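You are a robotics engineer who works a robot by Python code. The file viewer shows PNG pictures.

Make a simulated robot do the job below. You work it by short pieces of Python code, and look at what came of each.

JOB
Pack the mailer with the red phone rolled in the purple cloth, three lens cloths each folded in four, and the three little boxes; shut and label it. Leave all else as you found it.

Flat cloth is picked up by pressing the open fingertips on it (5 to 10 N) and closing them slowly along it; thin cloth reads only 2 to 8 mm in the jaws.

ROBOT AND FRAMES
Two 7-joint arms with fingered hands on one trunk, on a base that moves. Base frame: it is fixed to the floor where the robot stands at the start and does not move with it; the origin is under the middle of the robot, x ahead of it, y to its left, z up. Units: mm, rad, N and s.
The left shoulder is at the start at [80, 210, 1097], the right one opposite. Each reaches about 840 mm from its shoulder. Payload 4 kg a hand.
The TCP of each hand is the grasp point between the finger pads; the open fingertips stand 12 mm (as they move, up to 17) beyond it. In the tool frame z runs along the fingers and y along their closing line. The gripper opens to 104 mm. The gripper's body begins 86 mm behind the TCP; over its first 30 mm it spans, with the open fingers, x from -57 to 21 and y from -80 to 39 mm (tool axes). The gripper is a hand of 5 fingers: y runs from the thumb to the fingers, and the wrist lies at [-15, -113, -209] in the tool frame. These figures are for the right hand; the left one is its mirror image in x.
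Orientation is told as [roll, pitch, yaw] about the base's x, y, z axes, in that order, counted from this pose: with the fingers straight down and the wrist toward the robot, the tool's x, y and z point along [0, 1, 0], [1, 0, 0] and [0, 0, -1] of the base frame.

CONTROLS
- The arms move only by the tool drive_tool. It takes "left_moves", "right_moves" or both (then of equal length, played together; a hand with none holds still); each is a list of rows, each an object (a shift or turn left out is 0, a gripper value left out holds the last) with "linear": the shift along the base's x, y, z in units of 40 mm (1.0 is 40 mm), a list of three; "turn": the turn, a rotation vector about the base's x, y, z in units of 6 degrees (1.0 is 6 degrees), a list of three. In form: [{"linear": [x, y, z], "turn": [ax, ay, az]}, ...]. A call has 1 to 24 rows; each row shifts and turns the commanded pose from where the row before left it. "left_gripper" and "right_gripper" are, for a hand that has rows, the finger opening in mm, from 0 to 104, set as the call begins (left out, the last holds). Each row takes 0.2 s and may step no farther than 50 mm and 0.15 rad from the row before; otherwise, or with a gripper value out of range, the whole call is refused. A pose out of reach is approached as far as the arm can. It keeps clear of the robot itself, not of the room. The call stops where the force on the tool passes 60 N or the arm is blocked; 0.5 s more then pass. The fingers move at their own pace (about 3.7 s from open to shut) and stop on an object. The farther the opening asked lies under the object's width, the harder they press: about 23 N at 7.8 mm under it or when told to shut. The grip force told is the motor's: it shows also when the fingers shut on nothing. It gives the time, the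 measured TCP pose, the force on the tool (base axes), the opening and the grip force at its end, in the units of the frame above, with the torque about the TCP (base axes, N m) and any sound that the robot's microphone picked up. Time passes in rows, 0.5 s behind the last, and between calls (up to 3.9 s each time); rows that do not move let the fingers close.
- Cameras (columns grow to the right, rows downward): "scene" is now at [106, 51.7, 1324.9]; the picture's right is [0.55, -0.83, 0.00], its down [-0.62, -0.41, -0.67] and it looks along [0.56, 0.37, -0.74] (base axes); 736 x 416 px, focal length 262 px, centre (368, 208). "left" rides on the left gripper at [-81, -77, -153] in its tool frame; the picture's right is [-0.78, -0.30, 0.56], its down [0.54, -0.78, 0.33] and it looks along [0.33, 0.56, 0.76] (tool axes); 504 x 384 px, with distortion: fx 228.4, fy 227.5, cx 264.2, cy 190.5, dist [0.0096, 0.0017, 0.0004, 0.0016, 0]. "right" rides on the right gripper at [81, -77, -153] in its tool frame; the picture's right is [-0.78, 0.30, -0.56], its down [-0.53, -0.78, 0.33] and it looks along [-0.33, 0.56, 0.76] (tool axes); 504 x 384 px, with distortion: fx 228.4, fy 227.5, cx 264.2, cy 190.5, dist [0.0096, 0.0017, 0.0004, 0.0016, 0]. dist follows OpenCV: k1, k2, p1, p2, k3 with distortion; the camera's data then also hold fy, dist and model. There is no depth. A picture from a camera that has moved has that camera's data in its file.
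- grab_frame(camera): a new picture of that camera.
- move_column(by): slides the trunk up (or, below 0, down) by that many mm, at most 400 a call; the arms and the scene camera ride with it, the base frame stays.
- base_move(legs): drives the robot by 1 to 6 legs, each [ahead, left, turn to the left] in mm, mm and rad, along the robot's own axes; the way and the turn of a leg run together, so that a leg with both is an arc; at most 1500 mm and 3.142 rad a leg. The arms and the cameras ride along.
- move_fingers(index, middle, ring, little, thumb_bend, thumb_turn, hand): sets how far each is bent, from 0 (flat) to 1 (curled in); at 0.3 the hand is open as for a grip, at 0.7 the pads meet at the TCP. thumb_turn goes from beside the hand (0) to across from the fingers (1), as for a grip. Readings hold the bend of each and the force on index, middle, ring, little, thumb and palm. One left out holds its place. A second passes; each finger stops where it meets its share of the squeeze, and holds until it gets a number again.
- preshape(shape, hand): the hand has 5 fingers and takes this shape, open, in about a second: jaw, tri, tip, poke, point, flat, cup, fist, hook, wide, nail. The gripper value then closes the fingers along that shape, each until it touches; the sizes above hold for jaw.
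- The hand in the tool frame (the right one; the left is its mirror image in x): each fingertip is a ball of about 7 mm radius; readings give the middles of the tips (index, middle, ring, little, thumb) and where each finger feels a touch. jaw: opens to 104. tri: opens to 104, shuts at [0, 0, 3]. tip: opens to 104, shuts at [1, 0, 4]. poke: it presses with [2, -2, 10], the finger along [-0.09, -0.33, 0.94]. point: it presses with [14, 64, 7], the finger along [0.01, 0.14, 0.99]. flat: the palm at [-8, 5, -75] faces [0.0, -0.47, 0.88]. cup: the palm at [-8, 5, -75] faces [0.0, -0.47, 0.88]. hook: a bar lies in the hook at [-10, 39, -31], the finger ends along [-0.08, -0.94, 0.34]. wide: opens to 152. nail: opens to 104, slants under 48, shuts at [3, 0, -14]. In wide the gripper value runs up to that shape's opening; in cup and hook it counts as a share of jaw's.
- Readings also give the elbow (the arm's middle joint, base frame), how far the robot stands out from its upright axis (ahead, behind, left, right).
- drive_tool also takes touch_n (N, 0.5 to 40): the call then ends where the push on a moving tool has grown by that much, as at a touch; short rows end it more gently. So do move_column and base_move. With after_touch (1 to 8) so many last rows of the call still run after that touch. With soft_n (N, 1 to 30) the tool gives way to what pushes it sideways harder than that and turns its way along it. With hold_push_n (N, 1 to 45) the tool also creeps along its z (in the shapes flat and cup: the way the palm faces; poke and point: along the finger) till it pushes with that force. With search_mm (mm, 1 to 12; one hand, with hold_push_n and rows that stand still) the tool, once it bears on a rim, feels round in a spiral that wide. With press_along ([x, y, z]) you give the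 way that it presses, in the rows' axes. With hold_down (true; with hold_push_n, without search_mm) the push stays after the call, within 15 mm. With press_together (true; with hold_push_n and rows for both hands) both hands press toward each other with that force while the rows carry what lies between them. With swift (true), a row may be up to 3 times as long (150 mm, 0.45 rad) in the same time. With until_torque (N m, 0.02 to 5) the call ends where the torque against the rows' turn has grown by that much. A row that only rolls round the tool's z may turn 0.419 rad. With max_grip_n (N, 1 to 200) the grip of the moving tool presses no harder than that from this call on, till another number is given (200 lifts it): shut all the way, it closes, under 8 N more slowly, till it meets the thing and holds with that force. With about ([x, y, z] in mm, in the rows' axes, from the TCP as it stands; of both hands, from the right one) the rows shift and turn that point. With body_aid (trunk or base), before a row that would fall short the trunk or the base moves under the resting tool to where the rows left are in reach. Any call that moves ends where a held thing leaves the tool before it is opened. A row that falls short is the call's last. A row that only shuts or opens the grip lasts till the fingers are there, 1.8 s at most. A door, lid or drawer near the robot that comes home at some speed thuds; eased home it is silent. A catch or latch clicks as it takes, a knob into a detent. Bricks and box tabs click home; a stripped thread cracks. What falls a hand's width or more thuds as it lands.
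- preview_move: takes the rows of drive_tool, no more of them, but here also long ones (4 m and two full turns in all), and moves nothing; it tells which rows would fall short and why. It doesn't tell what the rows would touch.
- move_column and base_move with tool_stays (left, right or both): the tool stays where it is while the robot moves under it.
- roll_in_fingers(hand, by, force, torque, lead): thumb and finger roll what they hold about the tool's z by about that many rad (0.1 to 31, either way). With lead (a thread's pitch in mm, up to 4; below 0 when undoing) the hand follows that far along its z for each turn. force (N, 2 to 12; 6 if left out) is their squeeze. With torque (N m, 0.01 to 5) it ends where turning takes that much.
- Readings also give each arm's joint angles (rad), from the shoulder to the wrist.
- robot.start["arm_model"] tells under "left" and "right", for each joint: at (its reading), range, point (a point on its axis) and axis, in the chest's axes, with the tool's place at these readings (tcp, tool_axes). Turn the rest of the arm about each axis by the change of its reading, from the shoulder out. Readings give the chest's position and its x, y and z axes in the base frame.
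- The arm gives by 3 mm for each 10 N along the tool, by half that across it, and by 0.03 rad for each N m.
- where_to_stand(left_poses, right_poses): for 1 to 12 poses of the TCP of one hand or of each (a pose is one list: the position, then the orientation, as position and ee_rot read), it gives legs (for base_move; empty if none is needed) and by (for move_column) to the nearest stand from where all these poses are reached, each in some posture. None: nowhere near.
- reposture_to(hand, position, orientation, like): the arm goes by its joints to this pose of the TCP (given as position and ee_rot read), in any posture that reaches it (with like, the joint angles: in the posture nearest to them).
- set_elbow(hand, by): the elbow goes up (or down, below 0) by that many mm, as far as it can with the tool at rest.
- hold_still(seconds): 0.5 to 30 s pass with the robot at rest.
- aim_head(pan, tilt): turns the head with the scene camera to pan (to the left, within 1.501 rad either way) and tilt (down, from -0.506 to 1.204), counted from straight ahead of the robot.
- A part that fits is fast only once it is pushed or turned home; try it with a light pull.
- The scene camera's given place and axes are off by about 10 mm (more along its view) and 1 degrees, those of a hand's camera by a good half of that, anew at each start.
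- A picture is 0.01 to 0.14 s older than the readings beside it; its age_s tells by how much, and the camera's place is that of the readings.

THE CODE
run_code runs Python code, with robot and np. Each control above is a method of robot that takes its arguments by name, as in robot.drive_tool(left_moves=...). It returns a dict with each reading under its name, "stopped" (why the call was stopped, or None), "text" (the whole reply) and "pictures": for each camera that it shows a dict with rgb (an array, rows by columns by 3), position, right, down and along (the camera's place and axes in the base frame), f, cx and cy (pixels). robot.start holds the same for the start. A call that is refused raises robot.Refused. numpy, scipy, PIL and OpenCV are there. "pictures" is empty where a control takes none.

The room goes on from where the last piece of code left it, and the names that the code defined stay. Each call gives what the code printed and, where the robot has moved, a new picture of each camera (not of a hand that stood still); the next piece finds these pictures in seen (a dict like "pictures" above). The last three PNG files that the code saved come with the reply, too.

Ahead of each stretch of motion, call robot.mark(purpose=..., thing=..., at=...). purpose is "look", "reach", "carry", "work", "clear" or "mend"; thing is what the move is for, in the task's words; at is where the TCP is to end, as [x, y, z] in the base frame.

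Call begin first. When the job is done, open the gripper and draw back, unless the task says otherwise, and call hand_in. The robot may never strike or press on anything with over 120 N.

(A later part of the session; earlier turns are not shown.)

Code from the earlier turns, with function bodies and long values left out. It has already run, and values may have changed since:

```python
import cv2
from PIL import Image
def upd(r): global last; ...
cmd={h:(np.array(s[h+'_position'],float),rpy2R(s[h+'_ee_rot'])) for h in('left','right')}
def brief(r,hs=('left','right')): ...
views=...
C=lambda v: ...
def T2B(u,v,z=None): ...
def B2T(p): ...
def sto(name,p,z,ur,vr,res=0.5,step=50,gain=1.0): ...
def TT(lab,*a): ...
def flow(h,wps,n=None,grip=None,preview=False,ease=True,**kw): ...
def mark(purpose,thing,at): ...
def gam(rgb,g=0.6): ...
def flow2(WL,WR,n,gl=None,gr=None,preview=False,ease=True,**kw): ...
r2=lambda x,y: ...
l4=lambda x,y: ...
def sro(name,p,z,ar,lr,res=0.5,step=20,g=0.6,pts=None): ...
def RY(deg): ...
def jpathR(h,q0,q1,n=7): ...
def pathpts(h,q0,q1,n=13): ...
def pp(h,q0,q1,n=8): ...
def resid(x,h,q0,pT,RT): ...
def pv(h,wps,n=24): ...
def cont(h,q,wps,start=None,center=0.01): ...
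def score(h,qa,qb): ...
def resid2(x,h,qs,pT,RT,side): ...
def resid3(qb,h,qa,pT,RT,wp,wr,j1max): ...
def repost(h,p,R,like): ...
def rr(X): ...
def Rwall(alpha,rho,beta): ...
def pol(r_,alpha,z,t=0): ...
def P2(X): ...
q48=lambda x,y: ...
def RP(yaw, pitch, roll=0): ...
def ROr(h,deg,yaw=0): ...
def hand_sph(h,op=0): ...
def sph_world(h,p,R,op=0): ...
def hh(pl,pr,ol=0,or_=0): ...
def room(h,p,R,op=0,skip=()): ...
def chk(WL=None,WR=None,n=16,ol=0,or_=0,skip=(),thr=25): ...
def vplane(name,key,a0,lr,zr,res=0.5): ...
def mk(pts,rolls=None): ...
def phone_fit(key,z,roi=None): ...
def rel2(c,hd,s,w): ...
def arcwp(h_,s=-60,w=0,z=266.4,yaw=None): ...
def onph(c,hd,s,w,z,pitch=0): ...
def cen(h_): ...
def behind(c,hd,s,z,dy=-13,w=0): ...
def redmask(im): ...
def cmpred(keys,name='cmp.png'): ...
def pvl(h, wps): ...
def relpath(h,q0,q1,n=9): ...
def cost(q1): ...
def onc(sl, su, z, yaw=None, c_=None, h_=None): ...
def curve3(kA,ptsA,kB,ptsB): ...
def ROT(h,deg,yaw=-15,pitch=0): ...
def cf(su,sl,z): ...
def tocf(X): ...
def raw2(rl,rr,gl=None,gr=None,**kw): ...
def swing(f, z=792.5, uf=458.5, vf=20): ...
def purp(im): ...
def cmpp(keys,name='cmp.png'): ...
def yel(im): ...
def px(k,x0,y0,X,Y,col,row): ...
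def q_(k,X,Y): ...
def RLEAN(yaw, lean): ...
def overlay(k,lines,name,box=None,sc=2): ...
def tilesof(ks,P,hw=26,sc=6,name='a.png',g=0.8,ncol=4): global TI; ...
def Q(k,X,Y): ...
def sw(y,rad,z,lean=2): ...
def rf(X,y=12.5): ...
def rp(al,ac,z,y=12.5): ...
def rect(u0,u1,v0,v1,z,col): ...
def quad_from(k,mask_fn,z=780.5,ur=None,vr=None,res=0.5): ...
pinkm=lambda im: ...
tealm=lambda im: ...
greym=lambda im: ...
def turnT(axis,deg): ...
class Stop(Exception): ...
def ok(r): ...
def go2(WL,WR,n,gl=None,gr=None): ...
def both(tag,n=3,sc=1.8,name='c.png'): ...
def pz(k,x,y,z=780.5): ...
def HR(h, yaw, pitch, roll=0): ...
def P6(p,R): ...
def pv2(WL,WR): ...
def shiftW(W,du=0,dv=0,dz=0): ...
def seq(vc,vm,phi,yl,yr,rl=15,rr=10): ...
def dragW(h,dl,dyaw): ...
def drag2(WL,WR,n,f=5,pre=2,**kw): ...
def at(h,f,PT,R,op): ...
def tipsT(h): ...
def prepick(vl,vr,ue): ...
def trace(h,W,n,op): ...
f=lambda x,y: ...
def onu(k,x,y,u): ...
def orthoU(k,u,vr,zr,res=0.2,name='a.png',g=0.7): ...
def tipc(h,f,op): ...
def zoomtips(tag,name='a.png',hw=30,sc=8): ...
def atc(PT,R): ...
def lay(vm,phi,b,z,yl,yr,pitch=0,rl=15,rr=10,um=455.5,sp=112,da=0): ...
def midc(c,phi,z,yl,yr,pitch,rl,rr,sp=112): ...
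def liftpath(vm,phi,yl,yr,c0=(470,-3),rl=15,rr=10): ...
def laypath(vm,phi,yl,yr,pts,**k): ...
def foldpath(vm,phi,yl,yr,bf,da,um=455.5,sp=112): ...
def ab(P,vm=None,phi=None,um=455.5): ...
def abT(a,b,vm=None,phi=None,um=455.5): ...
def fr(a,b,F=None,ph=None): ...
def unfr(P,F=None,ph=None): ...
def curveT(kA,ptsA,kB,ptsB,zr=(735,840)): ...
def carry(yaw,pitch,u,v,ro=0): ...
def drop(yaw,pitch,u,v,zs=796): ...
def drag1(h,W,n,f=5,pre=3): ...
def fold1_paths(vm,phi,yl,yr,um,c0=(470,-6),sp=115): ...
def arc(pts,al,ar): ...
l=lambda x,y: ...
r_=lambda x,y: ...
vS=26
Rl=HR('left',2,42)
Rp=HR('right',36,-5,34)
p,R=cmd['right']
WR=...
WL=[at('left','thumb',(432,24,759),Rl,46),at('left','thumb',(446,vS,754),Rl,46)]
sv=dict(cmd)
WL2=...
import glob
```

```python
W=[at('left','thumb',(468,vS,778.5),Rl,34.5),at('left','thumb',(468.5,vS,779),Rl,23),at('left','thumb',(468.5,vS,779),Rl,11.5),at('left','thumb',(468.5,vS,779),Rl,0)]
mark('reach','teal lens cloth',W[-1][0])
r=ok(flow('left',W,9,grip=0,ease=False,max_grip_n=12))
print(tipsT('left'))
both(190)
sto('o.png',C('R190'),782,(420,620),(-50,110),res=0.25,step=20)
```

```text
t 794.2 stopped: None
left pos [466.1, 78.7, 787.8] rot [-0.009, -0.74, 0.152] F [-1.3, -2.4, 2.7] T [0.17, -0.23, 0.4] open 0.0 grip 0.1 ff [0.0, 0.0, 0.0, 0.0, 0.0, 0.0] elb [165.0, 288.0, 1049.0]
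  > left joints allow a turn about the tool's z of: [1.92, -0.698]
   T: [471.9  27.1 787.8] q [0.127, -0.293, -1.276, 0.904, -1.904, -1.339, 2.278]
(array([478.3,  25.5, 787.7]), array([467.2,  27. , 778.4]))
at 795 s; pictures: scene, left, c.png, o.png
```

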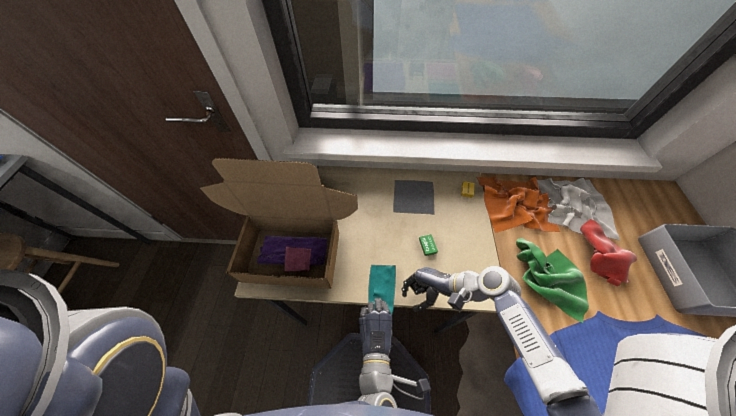

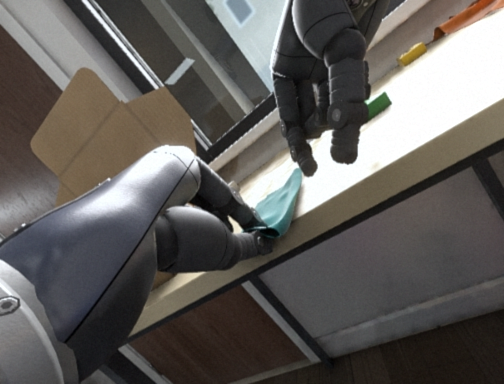

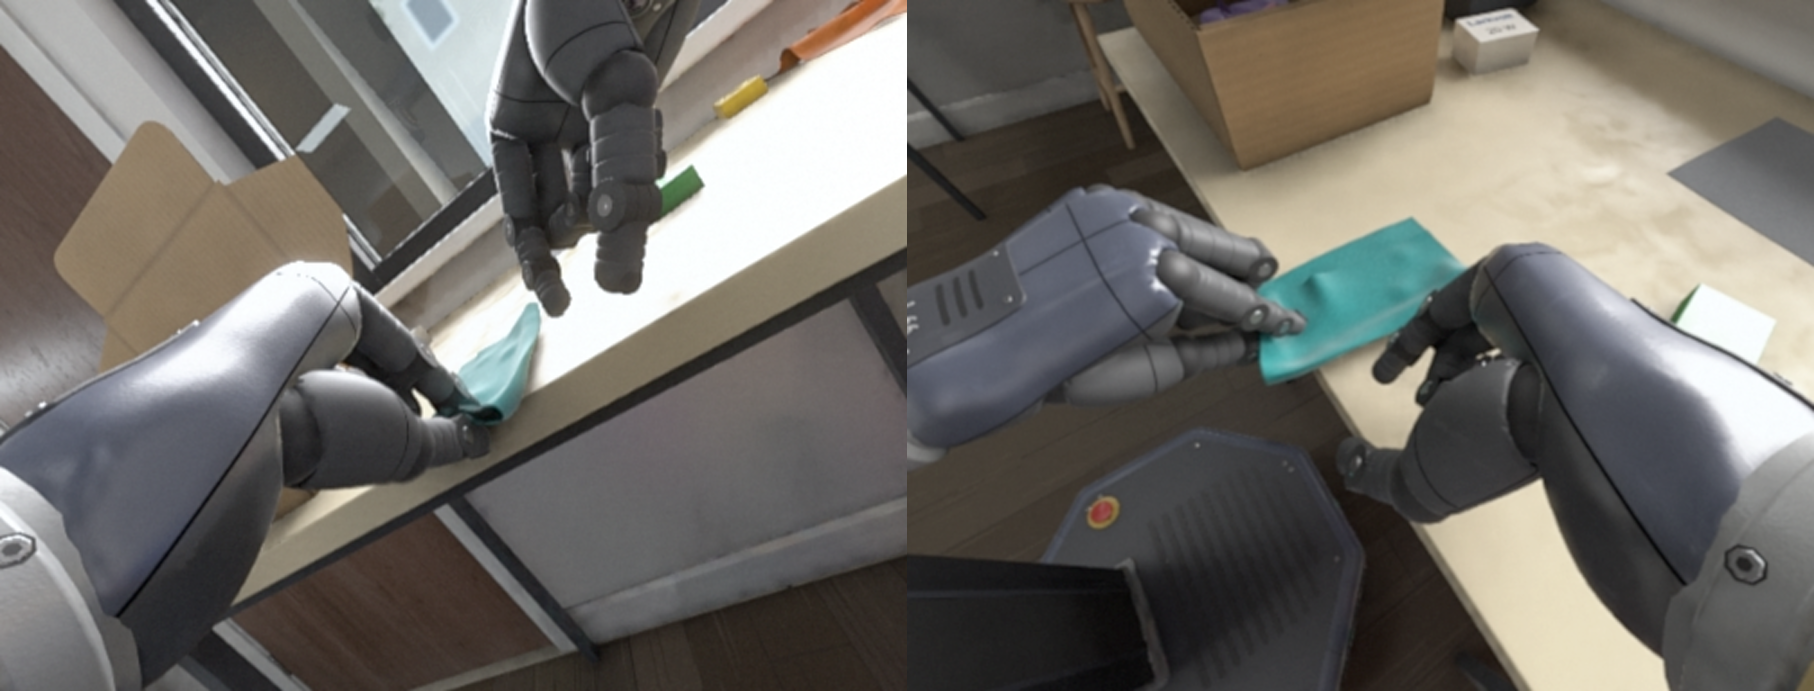

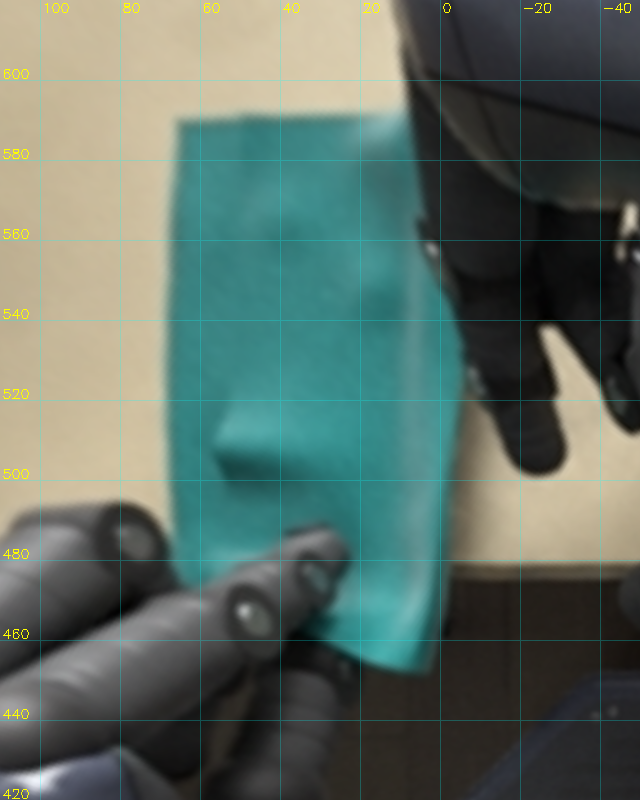

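```python
r=upd(robot.hold_still(seconds=0.5)); brief(r,('left',)); print(tipsT('left'), r['left_fingertips'])
both(191); zoomtips(191)
```

```text
t 796.2 stopped: None
left pos [466.0, 79.0, 787.6] rot [-0.007, -0.74, 0.152] F [-1.0, -1.6, 2.3] T [0.1, -0.33, 0.35] open 0.0 grip 12.2 ff [0.0, 0.0, 0.0, 0.0, 0.0, 0.0] elb [165.0, 288.0, 1049.0]
(array([478.2,  25.8, 787.5]), array([469. ,  27.1, 779.9])) [[-1.8, 4.6, 4.3], [9.2, -1.6, -59.6], [24.8, -3.9, -65.8], [37.3, -4.6, -71.3], [-0.1, -7.3, 3.8]]
at 796 s; pictures: scene, c.png, a.png
```

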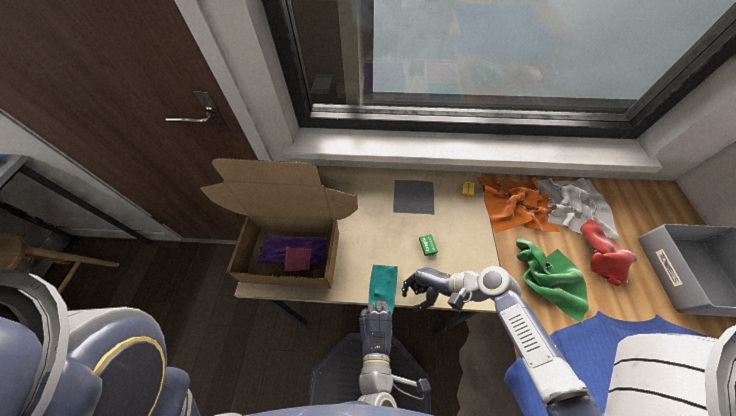

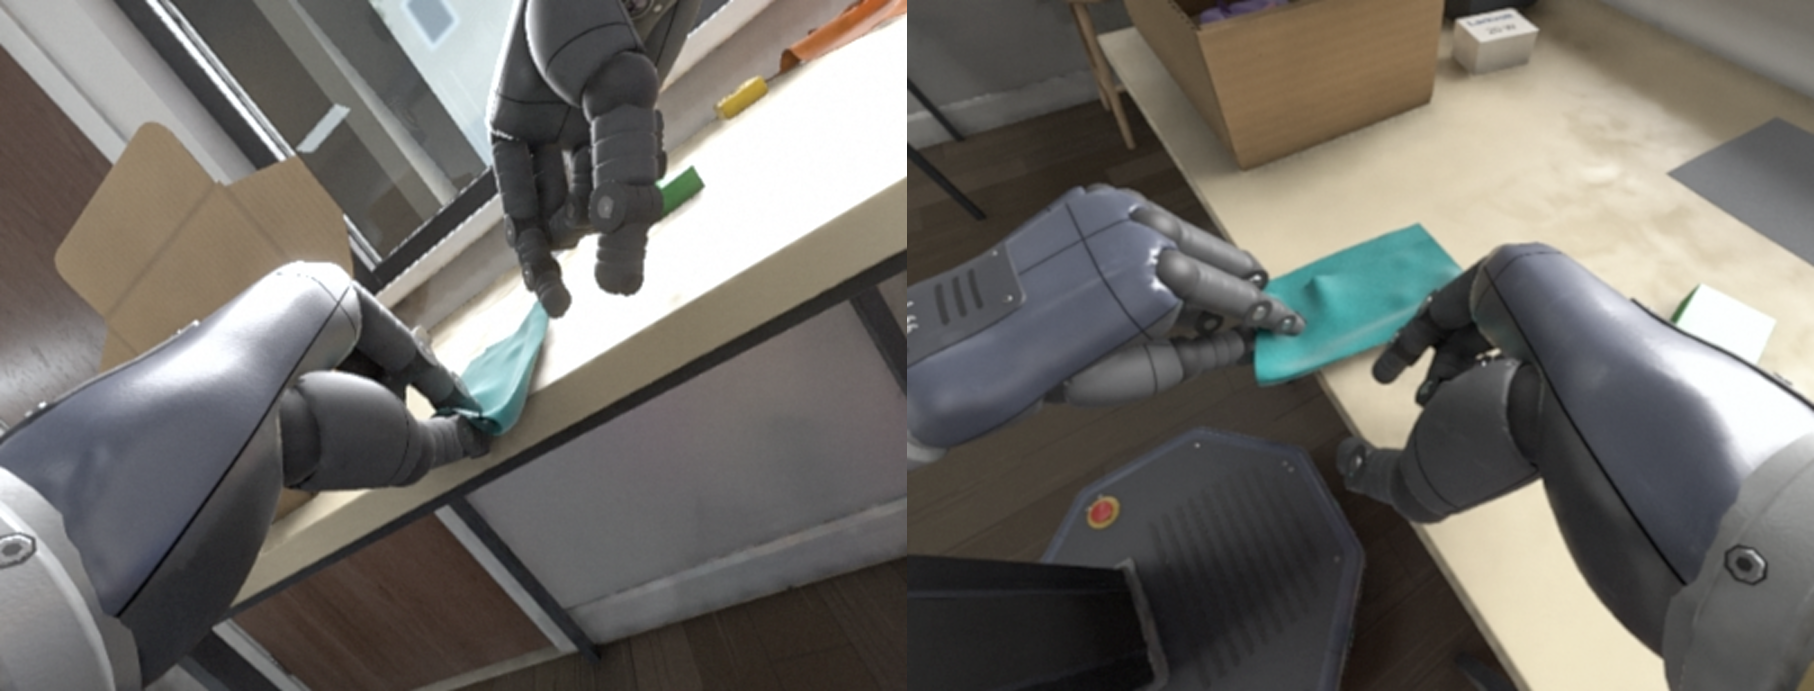

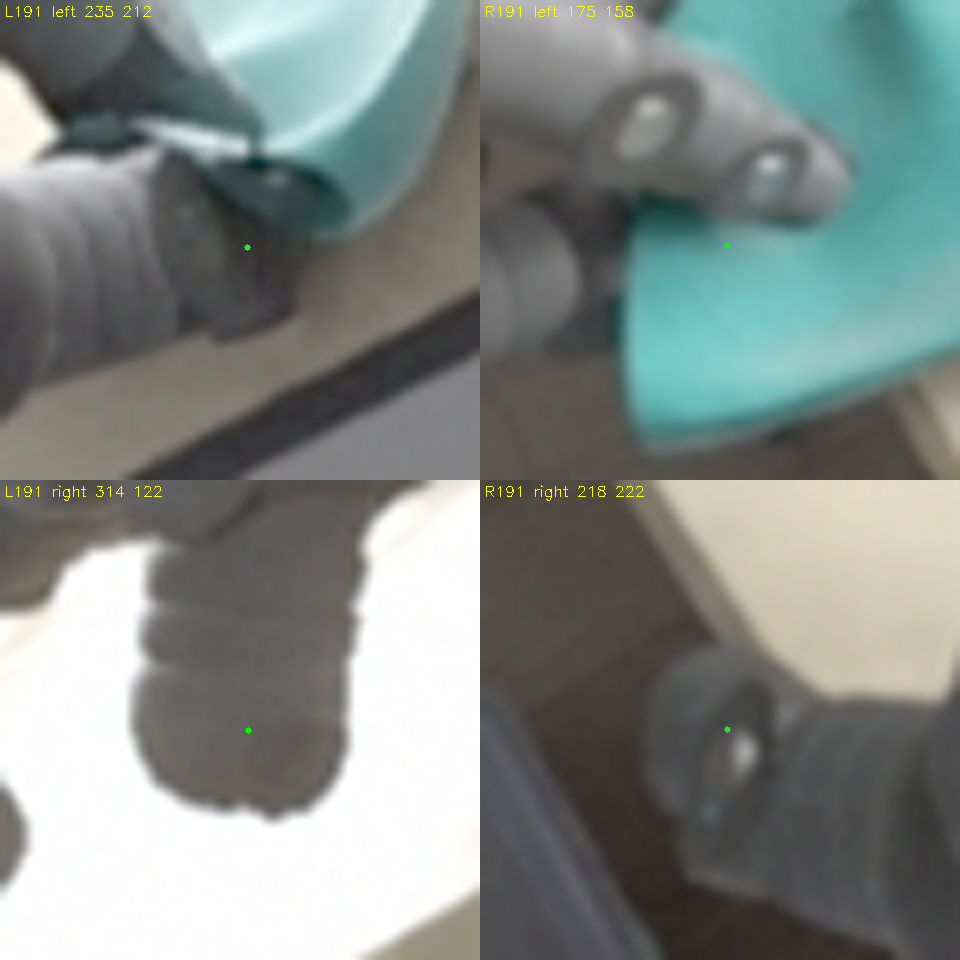

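```python
W=[atc((455,vS+1,789),Rl),atc((423,vS+2,795),HR('left',2,38))]
chk(W,None,8,0,30)
mark('work','teal lens cloth',W[-1][0])
r=ok(flow('left',W,7))
print(tipsT('left'))
both(192)
sto('o.png',C('R192'),782,(400,600),(-50,110),res=0.25,step=20)
```

```text
hand-hand min (35, 6, 0) row 0 | tcp dist [80, 81, 87, 95, 100]
   left {'table': ((1, 0), 0)}
   right {'table': ((6, 2), 0)}
t 798.1 stopped: None
left pos [414.6, 74.6, 797.8] rot [-0.004, -0.668, 0.148] F [0.6, 0.8, -0.4] T [0.22, -0.25, -0.17] open 0.0 grip 12.4 ff [0.1, 0.0, 0.0, 0.1, 0.0, 0.1] elb [131.0, 297.0, 1063.0]
  > left joints allow a turn about the tool's z of: [1.396, -0.175]
   T: [420.3  28.7 797.8] q [-0.016, -0.41, -1.161, 1.018, -1.899, -1.351, 2.211]
(array([426.6,  27.1, 797.3]), array([416.9,  28.4, 790.3]))
at 798 s; pictures: scene, left, c.png, o.png
```

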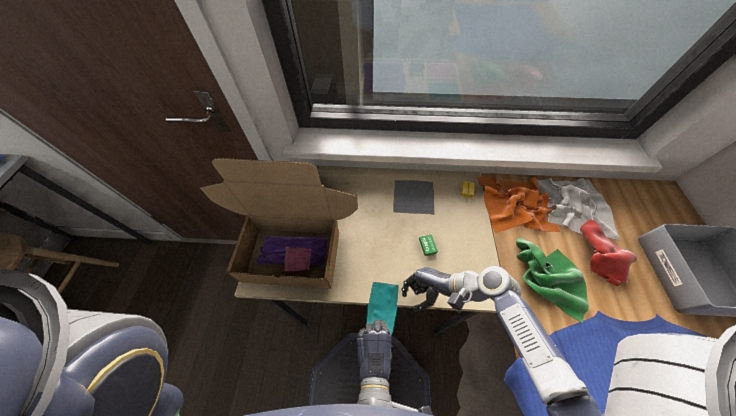

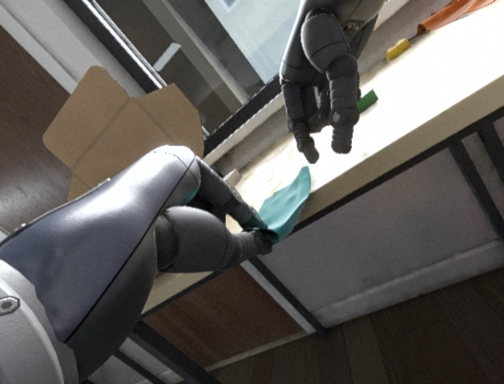

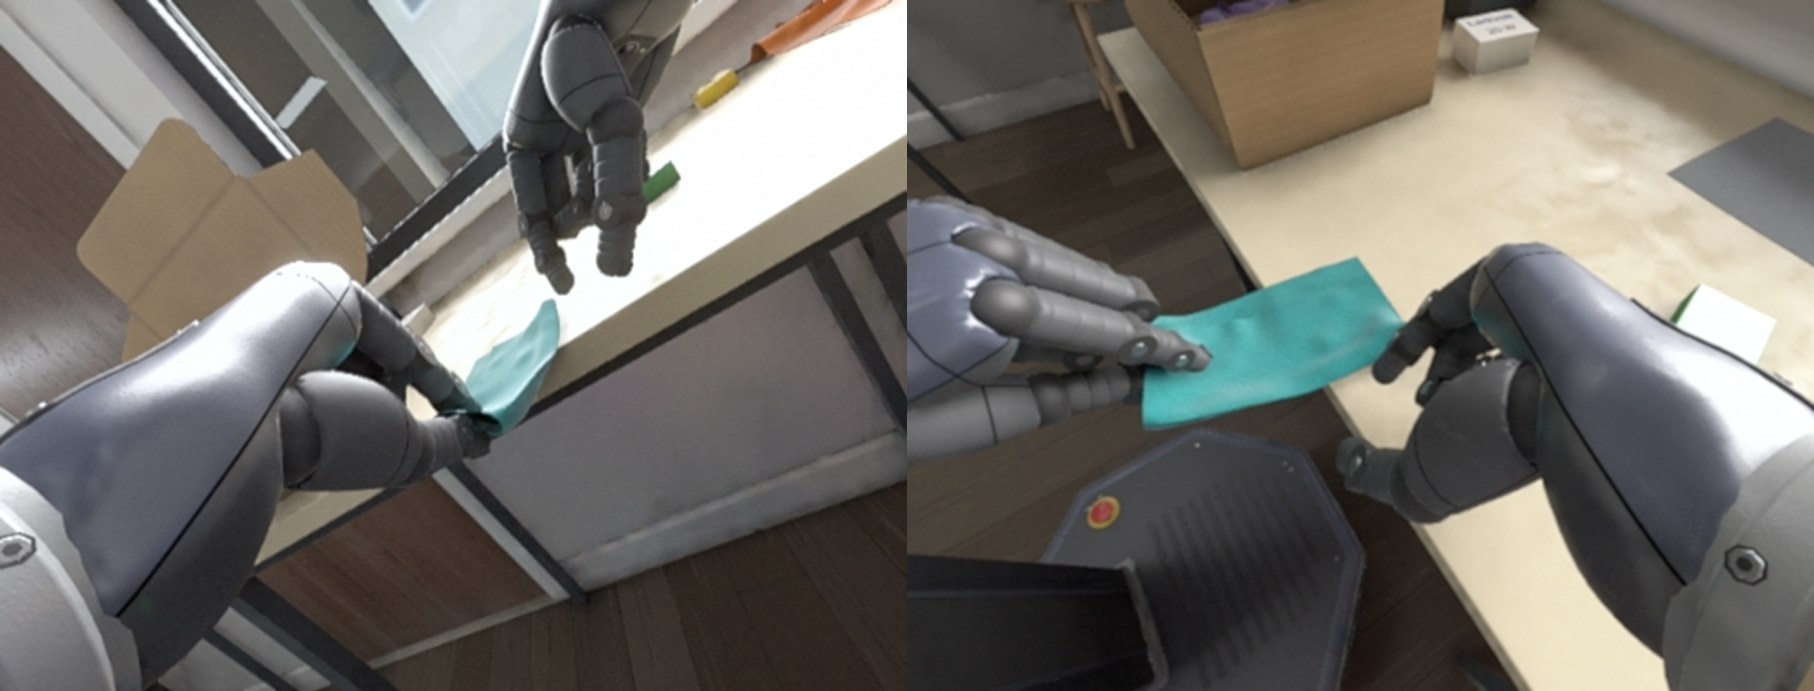

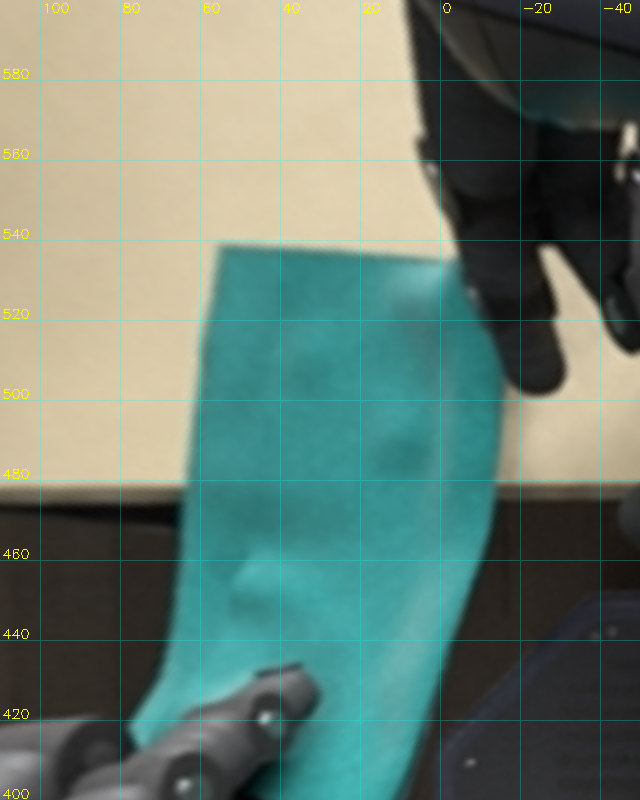

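```python
import linecache
RF2=HR('right',36,-5,34); opr=30
Wr=[at('right','index',(488,-14,801),RF2,opr),at('right','index',(484.5,-6,794),RF2,opr),at('right','index',(484.5,-6,787.3),RF2,opr)]
WL=[atc((434,27,811),HR('left',0,28,8)),atc((452,26,828),HR('left',-2,14,13)),atc((474,24,834),HR('left',-3,0,16))]
sv=dict(cmd); chk(None,Wr,6,0,opr); cmd['right']=Wr[-1]; chk(WL,None,9,0,opr); cmd.update(sv)
g=flow('left',WL,9,preview=True) and flow('right',Wr,6,preview=True)
if g:
    mark('work','teal lens cloth',Wr[-1][0])
    r=ok(flow('right',Wr,6)); print(tipsT('right'))
    mark('work','teal lens cloth',WL[-1][0])
    r=ok(flow('left',WL,9))
both(193); sto('o.png',C('R193'),782,(400,600),(-50,110),res=0.25,step=20)
```

```text
hand-hand min (44, 0, 0) row 5 | tcp dist [100, 87, 71, 70]
   left {}
   right {'table': ((-8, 2), 5)}
hand-hand min (20, 0, 6) row 9 | tcp dist [70, 67, 65, 66, 66]
   left {}
   right {'table': ((-8, 2), 0)}
9 rows, max step 10 mm 0.097 rad: every row is in reach
6 rows, max step 9 mm 0.000 rad: every row is in reach
t 799.9 stopped: None
right pos [472.0, 30.2, 792.8] rot [0.595, 0.066, 0.787] F [-0.4, -2.2, 8.5] T [0.1, 0.01, -0.1] open 30.1 grip 0.1 ff [5.2, 0.1, 0.0, 0.0, 0.0, 0.0] elb [232.0, -245.0, 1069.0]
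  > right joints allow a turn about the tool's z of: [2.443, -0.698]
   T: [472.5 -21.8 792.8] q [-0.983, -0.429, 0.639, 1.492, 1.169, -0.937, -0.653]
(array([486.1,  -7.1, 789. ]), array([454.1, -34.1, 791.8]))
t 802.2 stopped: None
left pos [467.5, 77.3, 837.7] rot [-0.276, -0.005, 0.061] F [-0.7, 0.4, 1.5] T [0.14, -0.17, 0.08] open 0.0 grip 12.6 ff [0.1, 0.1, 0.0, 0.1, 0.0, 0.0] elb [115.0, 327.0, 1074.0]
  > left joints allow a turn about the tool's z of: [3.84, -3.491]
   T: [473.2  25.5 837.7] q [-0.29, -0.459, -0.506, 1.778, -0.592, -0.75, 1.026]
at 803 s; pictures: scene, right, left, c.png, o.png
```

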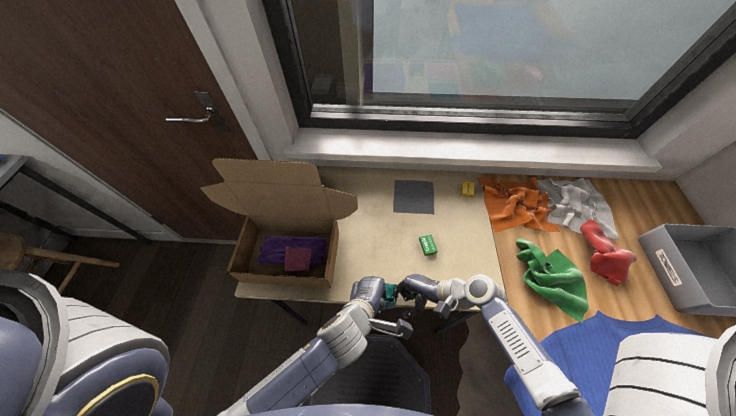

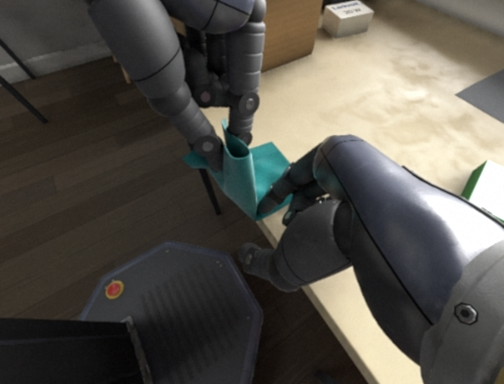

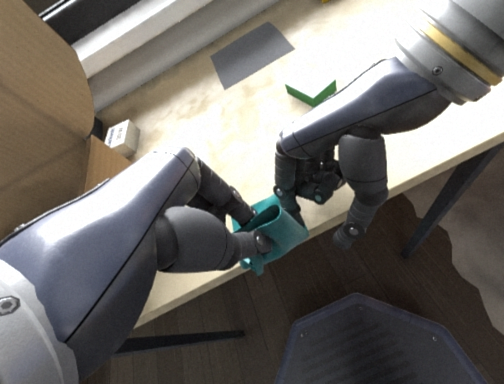

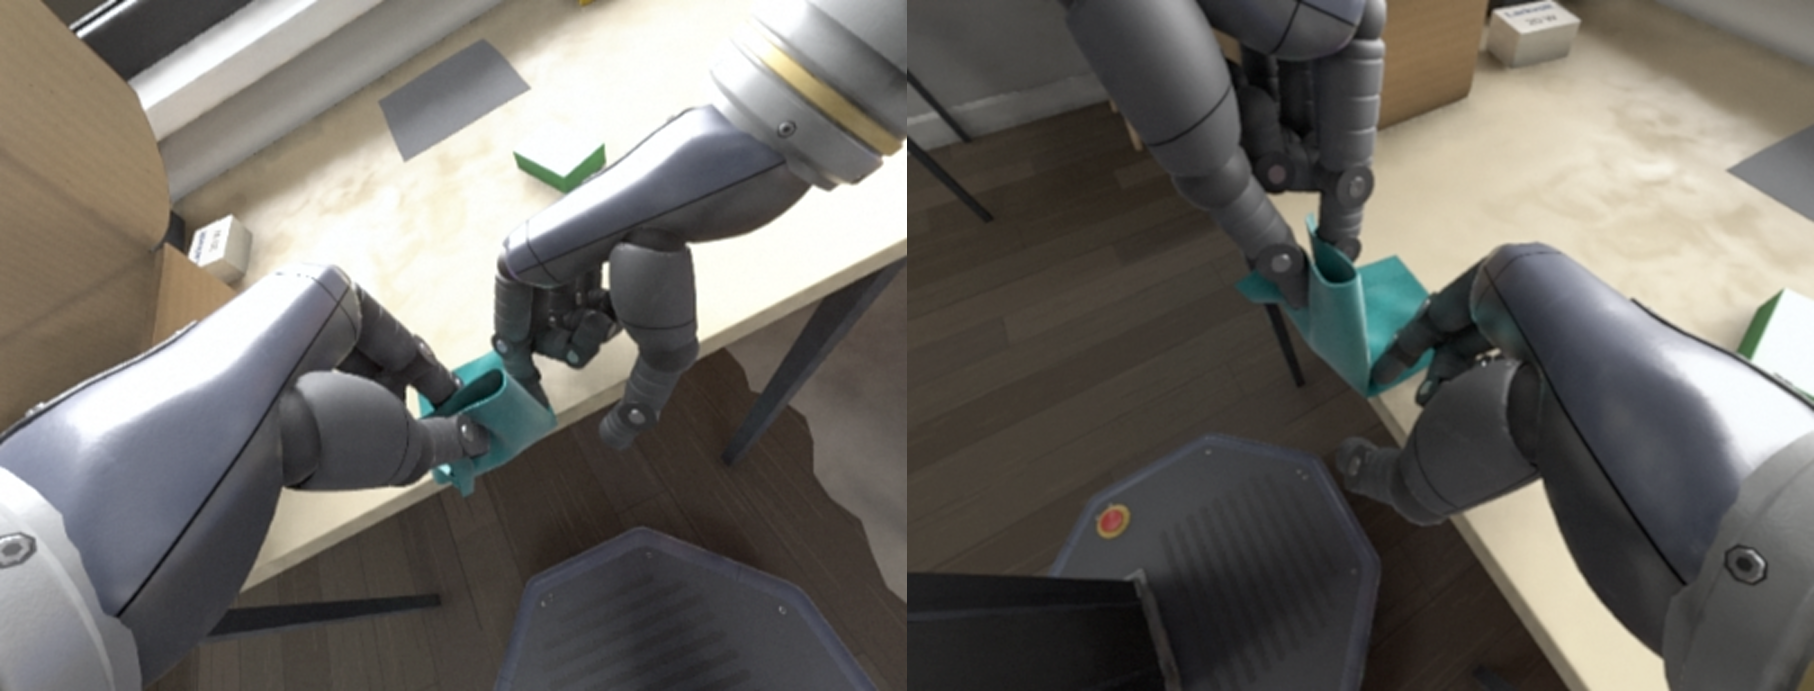

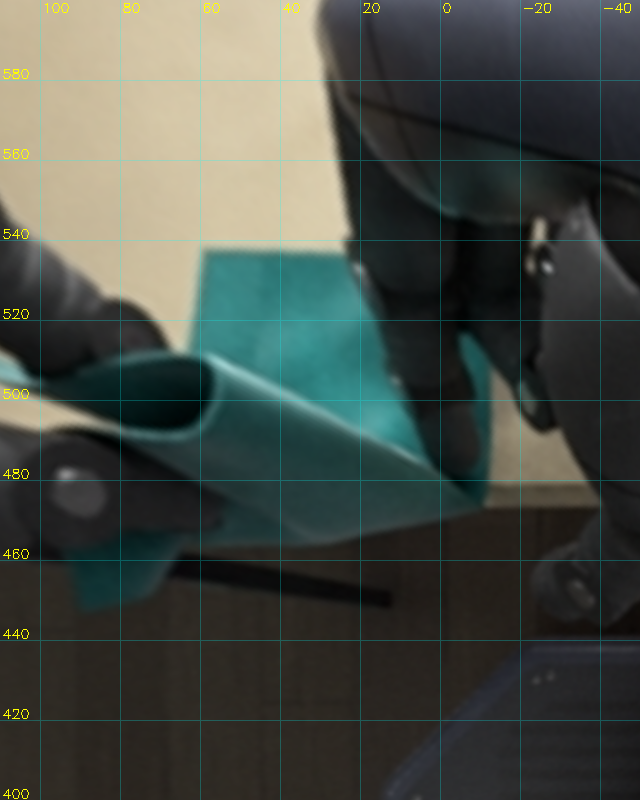

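```python
a=views['L193'][1]['rgb'][185:285,220:320]; b=views['R193'][1]['rgb'][110:230,170:290]
A=cv2.resize(gam(a,0.7),None,fx=8.4,fy=8.4,interpolation=cv2.INTER_CUBIC); B=cv2.resize(gam(b,0.7),None,fx=7,fy=7,interpolation=cv2.INTER_CUBIC)
Image.fromarray(np.hstack([A,B])).save('z.png')
a=views['L164'][1]['rgb'][185:285,220:320]; b=views['R164'][1]['rgb'][110:230,170:290]
A=cv2.resize(gam(a,0.7),None,fx=8.4,fy=8.4,interpolation=cv2.INTER_CUBIC); B=cv2.resize(gam(b,0.7),None,fx=7,fy=7,interpolation=cv2.INTER_CUBIC)
Image.fromarray(np.hstack([A,B])).save('z2.png')
```

```text
at 803 s; pictures: z.png, z2.png
```

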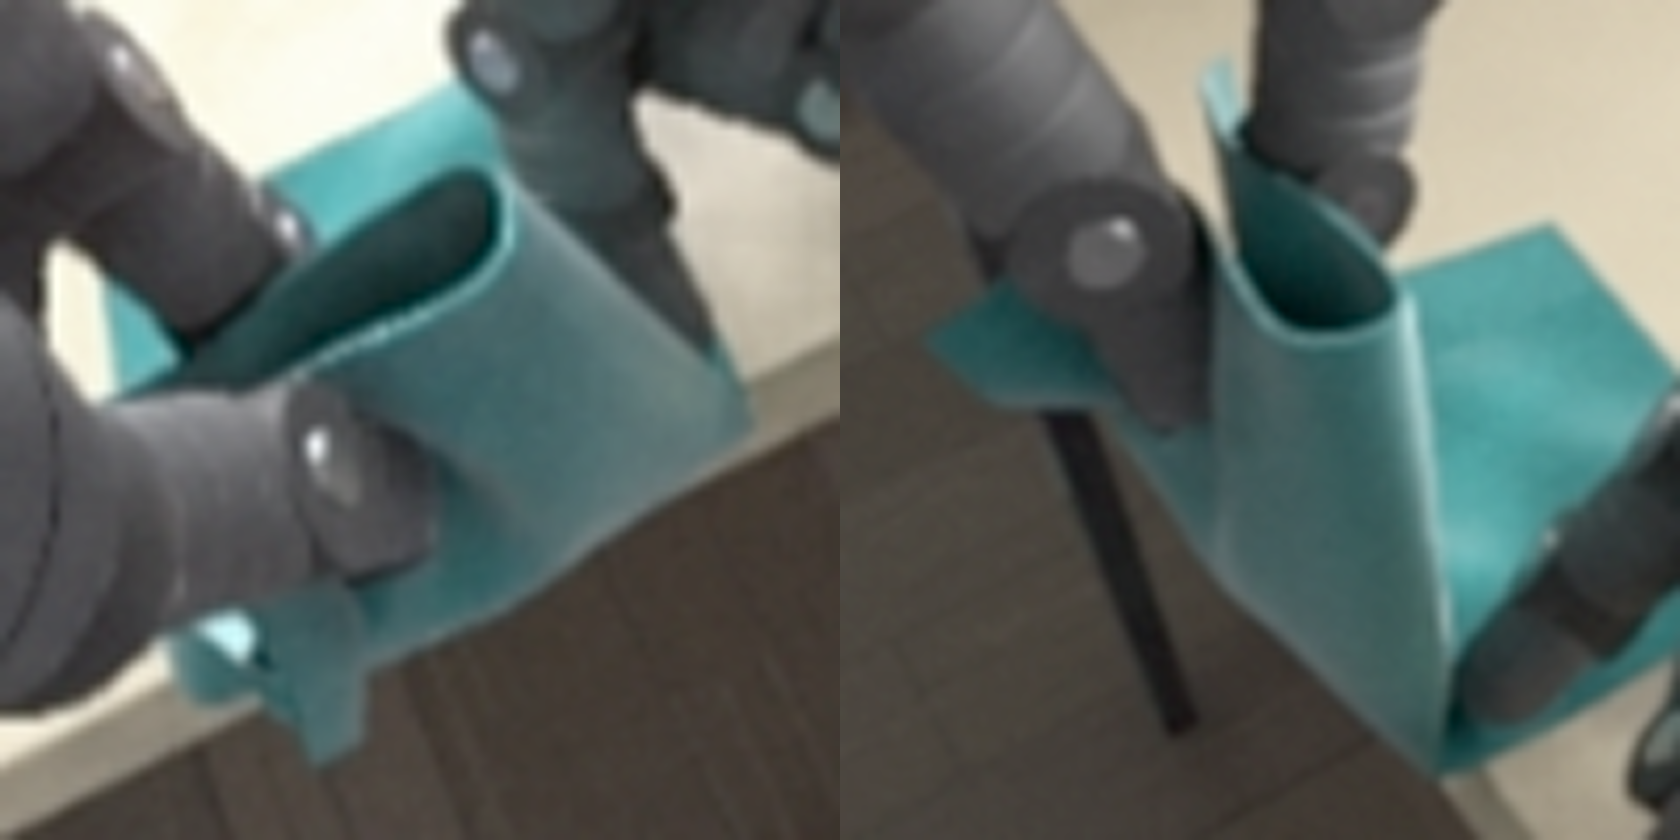

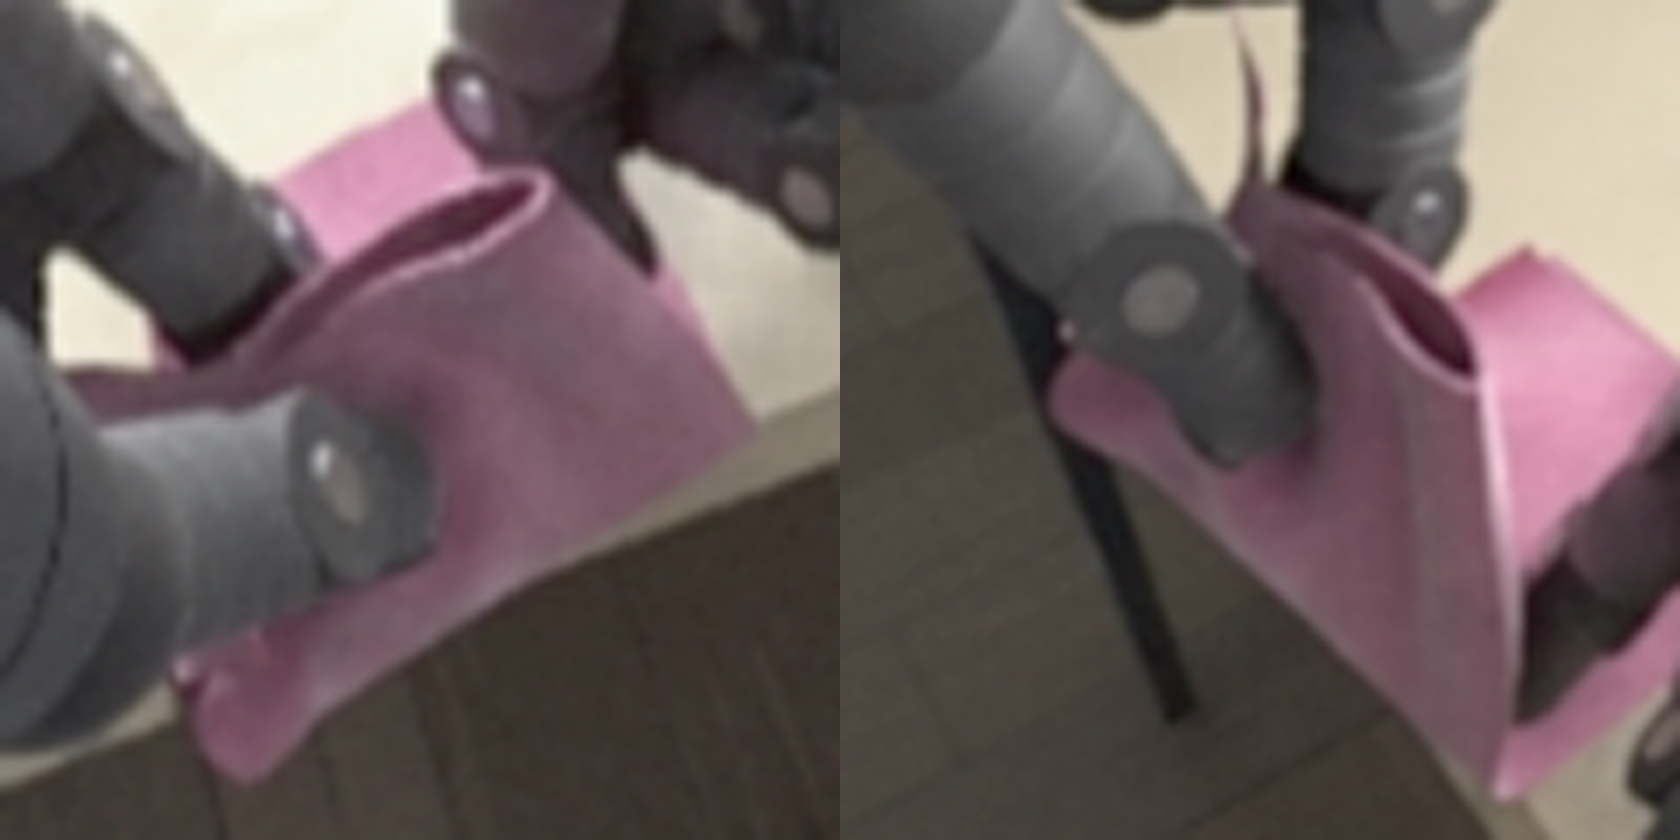

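```python
mark('work','teal lens cloth',atc((494,19,811),HR('left',0,-22,12))[0])
r=ok(flow('left',[atc((481,22,824),HR('left',-1,-8,16))],3))
WL=[atc((485,21,819),HR('left',0,-13,15)),atc((494,19.5,811),HR('left',0,-22,12))]
WR=[at('right','index',(484,-10,791.5),RF2,opr),at('right','index',(484,-44,803),RF2,opr)]
chk(WL,WR,6,0,opr); g=flow2(WL,WR,6,preview=True)
if g: r=ok(flow2(WL,WR,6))
both(194); sto('a.png',C('R194'),784,(420,620),(-60,120),0.25,20)
```

```text
t 803.9 stopped: None
left pos [475.0, 76.6, 827.7] rot [-0.281, 0.129, 0.061] F [-1.3, 0.0, 0.8] T [0.0, -0.23, 0.05] open 0.0 grip 11.9 ff [0.0, 0.1, 0.1, 0.0, 0.0, 0.1] elb [142.0, 321.0, 1060.0]
  > left joints allow a turn about the tool's z of: [3.665, -2.094]
   T: [480.5  24.  827.7] q [-0.29, -0.356, -0.469, 1.749, -0.36, -0.883, 0.899]
hand-hand min (7, 6, 7) row 0 | tcp dist [59, 62, 74, 85]
   left {'table': ((18, 1), 6)}
   right {'table': ((-8, 2), 0)}
max step 9 mm 0.054 rad: every row is in reach
t 805.7 stopped: None
left pos [490.7, 74.9, 814.5] rot [-0.225, 0.368, 0.026] F [-0.3, 1.6, 1.1] T [-0.05, -0.09, 0.13] open 0.0 grip 11.9 ff [0.1, 0.0, 0.0, 0.0, 0.2, 0.1] elb [207.0, 308.0, 1039.0]
right pos [474.6, -8.4, 805.4] rot [0.593, 0.077, 0.791] F [-0.3, -2.8, -0.6] T [0.23, 0.22, -0.05] open 32.2 grip 0.1 ff [0.0, 0.0, 0.0, 0.0, 0.1, 0.0] elb [223.0, -254.0, 1076.0]
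  > left joints allow a turn about the tool's z of: [3.491, -2.443]
  > right joints allow a turn about the tool's z of: [2.269, -1.047]
   left T: [496.   20.6 814.5] q [-0.264, -0.12, -0.461, 1.623, -0.08, -1.176, 0.756]
   right T: [470.8 -60.4 805.4] q [-0.963, -0.483, 0.728, 1.531, 1.213, -1.037, -0.702]
at 806 s; pictures: scene, right, left, c.png, a.png
```

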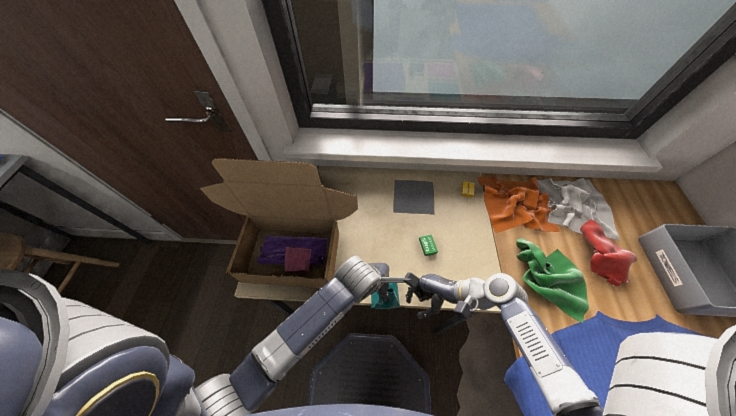

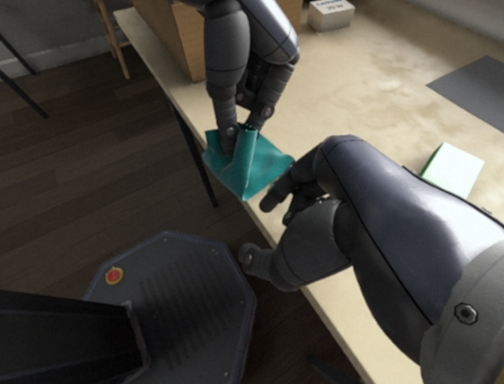

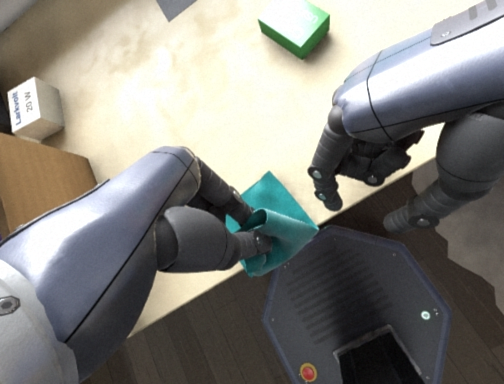

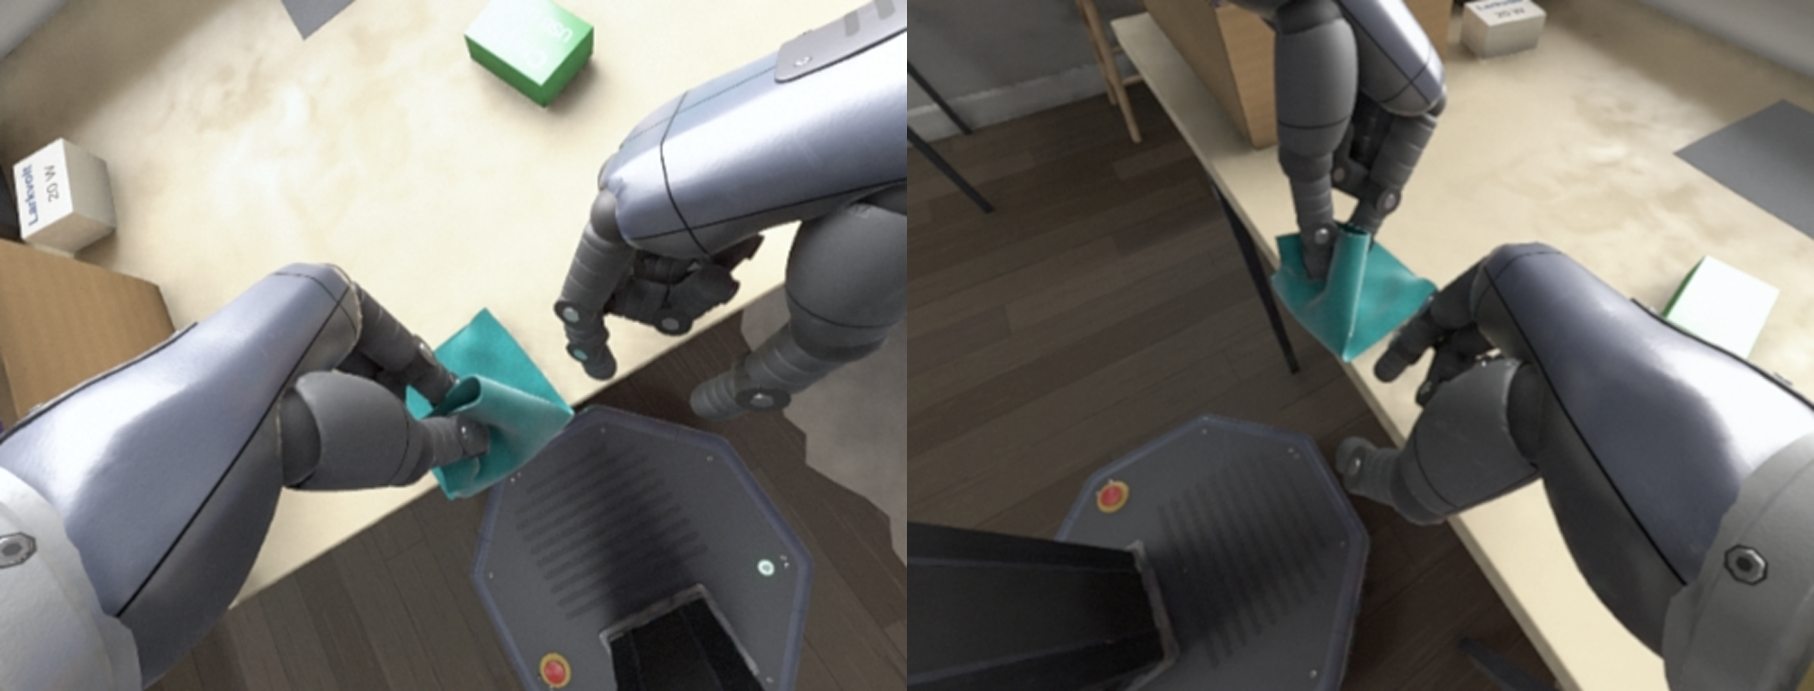

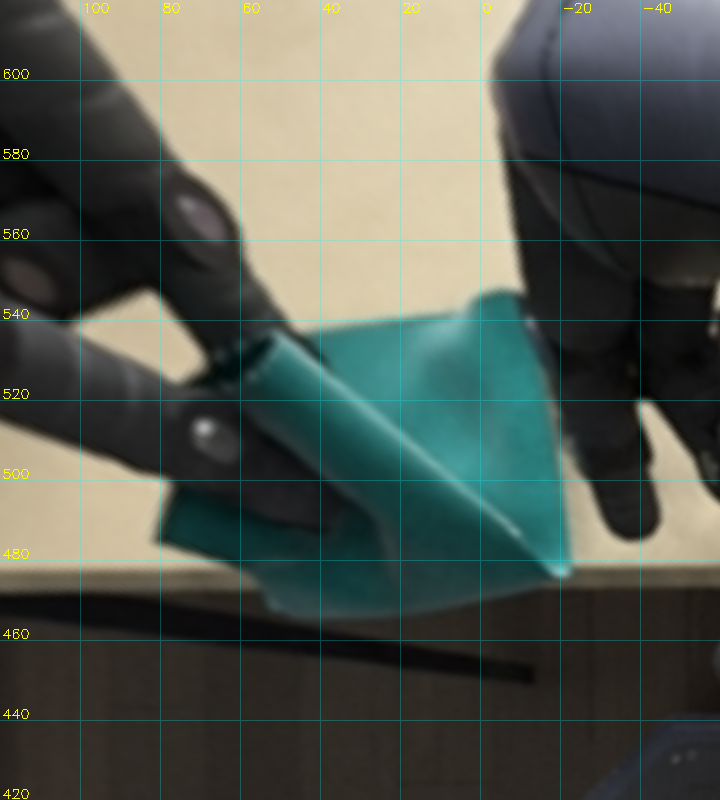

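```python
def pair(tag,Lb,Rb,H=700):
    a=views['L%d'%tag][1]['rgb'][Lb[1]:Lb[3],Lb[0]:Lb[2]]; b=views['R%d'%tag][1]['rgb'][Rb[1]:Rb[3],Rb[0]:Rb[2]]
    sa=H/a.shape[0]; sb=H/b.shape[0]
    A=cv2.resize(gam(a,0.7),(round(a.shape[1]*sa),H),interpolation=cv2.INTER_CUBIC); B=cv2.resize(gam(b,0.7),(round(b.shape[1]*sb),H),interpolation=cv2.INTER_CUBIC)
    w=A.shape[1]
    global l,r_
    l=lambda x,y:(Lb[0]+(x+.5)/sa-.5,Lb[1]+(y+.5)/sa-.5); r_=lambda x,y:(Rb[0]+(x-w+.5)/sb-.5,Rb[1]+(y+.5)/sb-.5)
    return np.hstack([A,B])
Image.fromarray(pair(165,(210,160,340,290),(190,100,310,220))).save('z2.png')
Image.fromarray(pair(194,(210,160,340,290),(190,100,310,220))).save('z.png')
TT('crease top',('L194',*f(476,380)),('R194',*f(1360-907,230)))
TT('crease low',('L194',*f(573,412)),('R194',*f(1348-907,359)))
TT('far crease corner',('L194',*f(486,309)),('R194',*f(1432-907,284)))
```

```text
crease top [504.6   3.2 843. ] [1.0, 1.0]
crease low [476.9 -21.7 785.5] [1.0, 1.0]
far crease corner [541.6 -10.8 794. ] [0.9, 0.9]
at 806 s; pictures: z2.png, z.png
```

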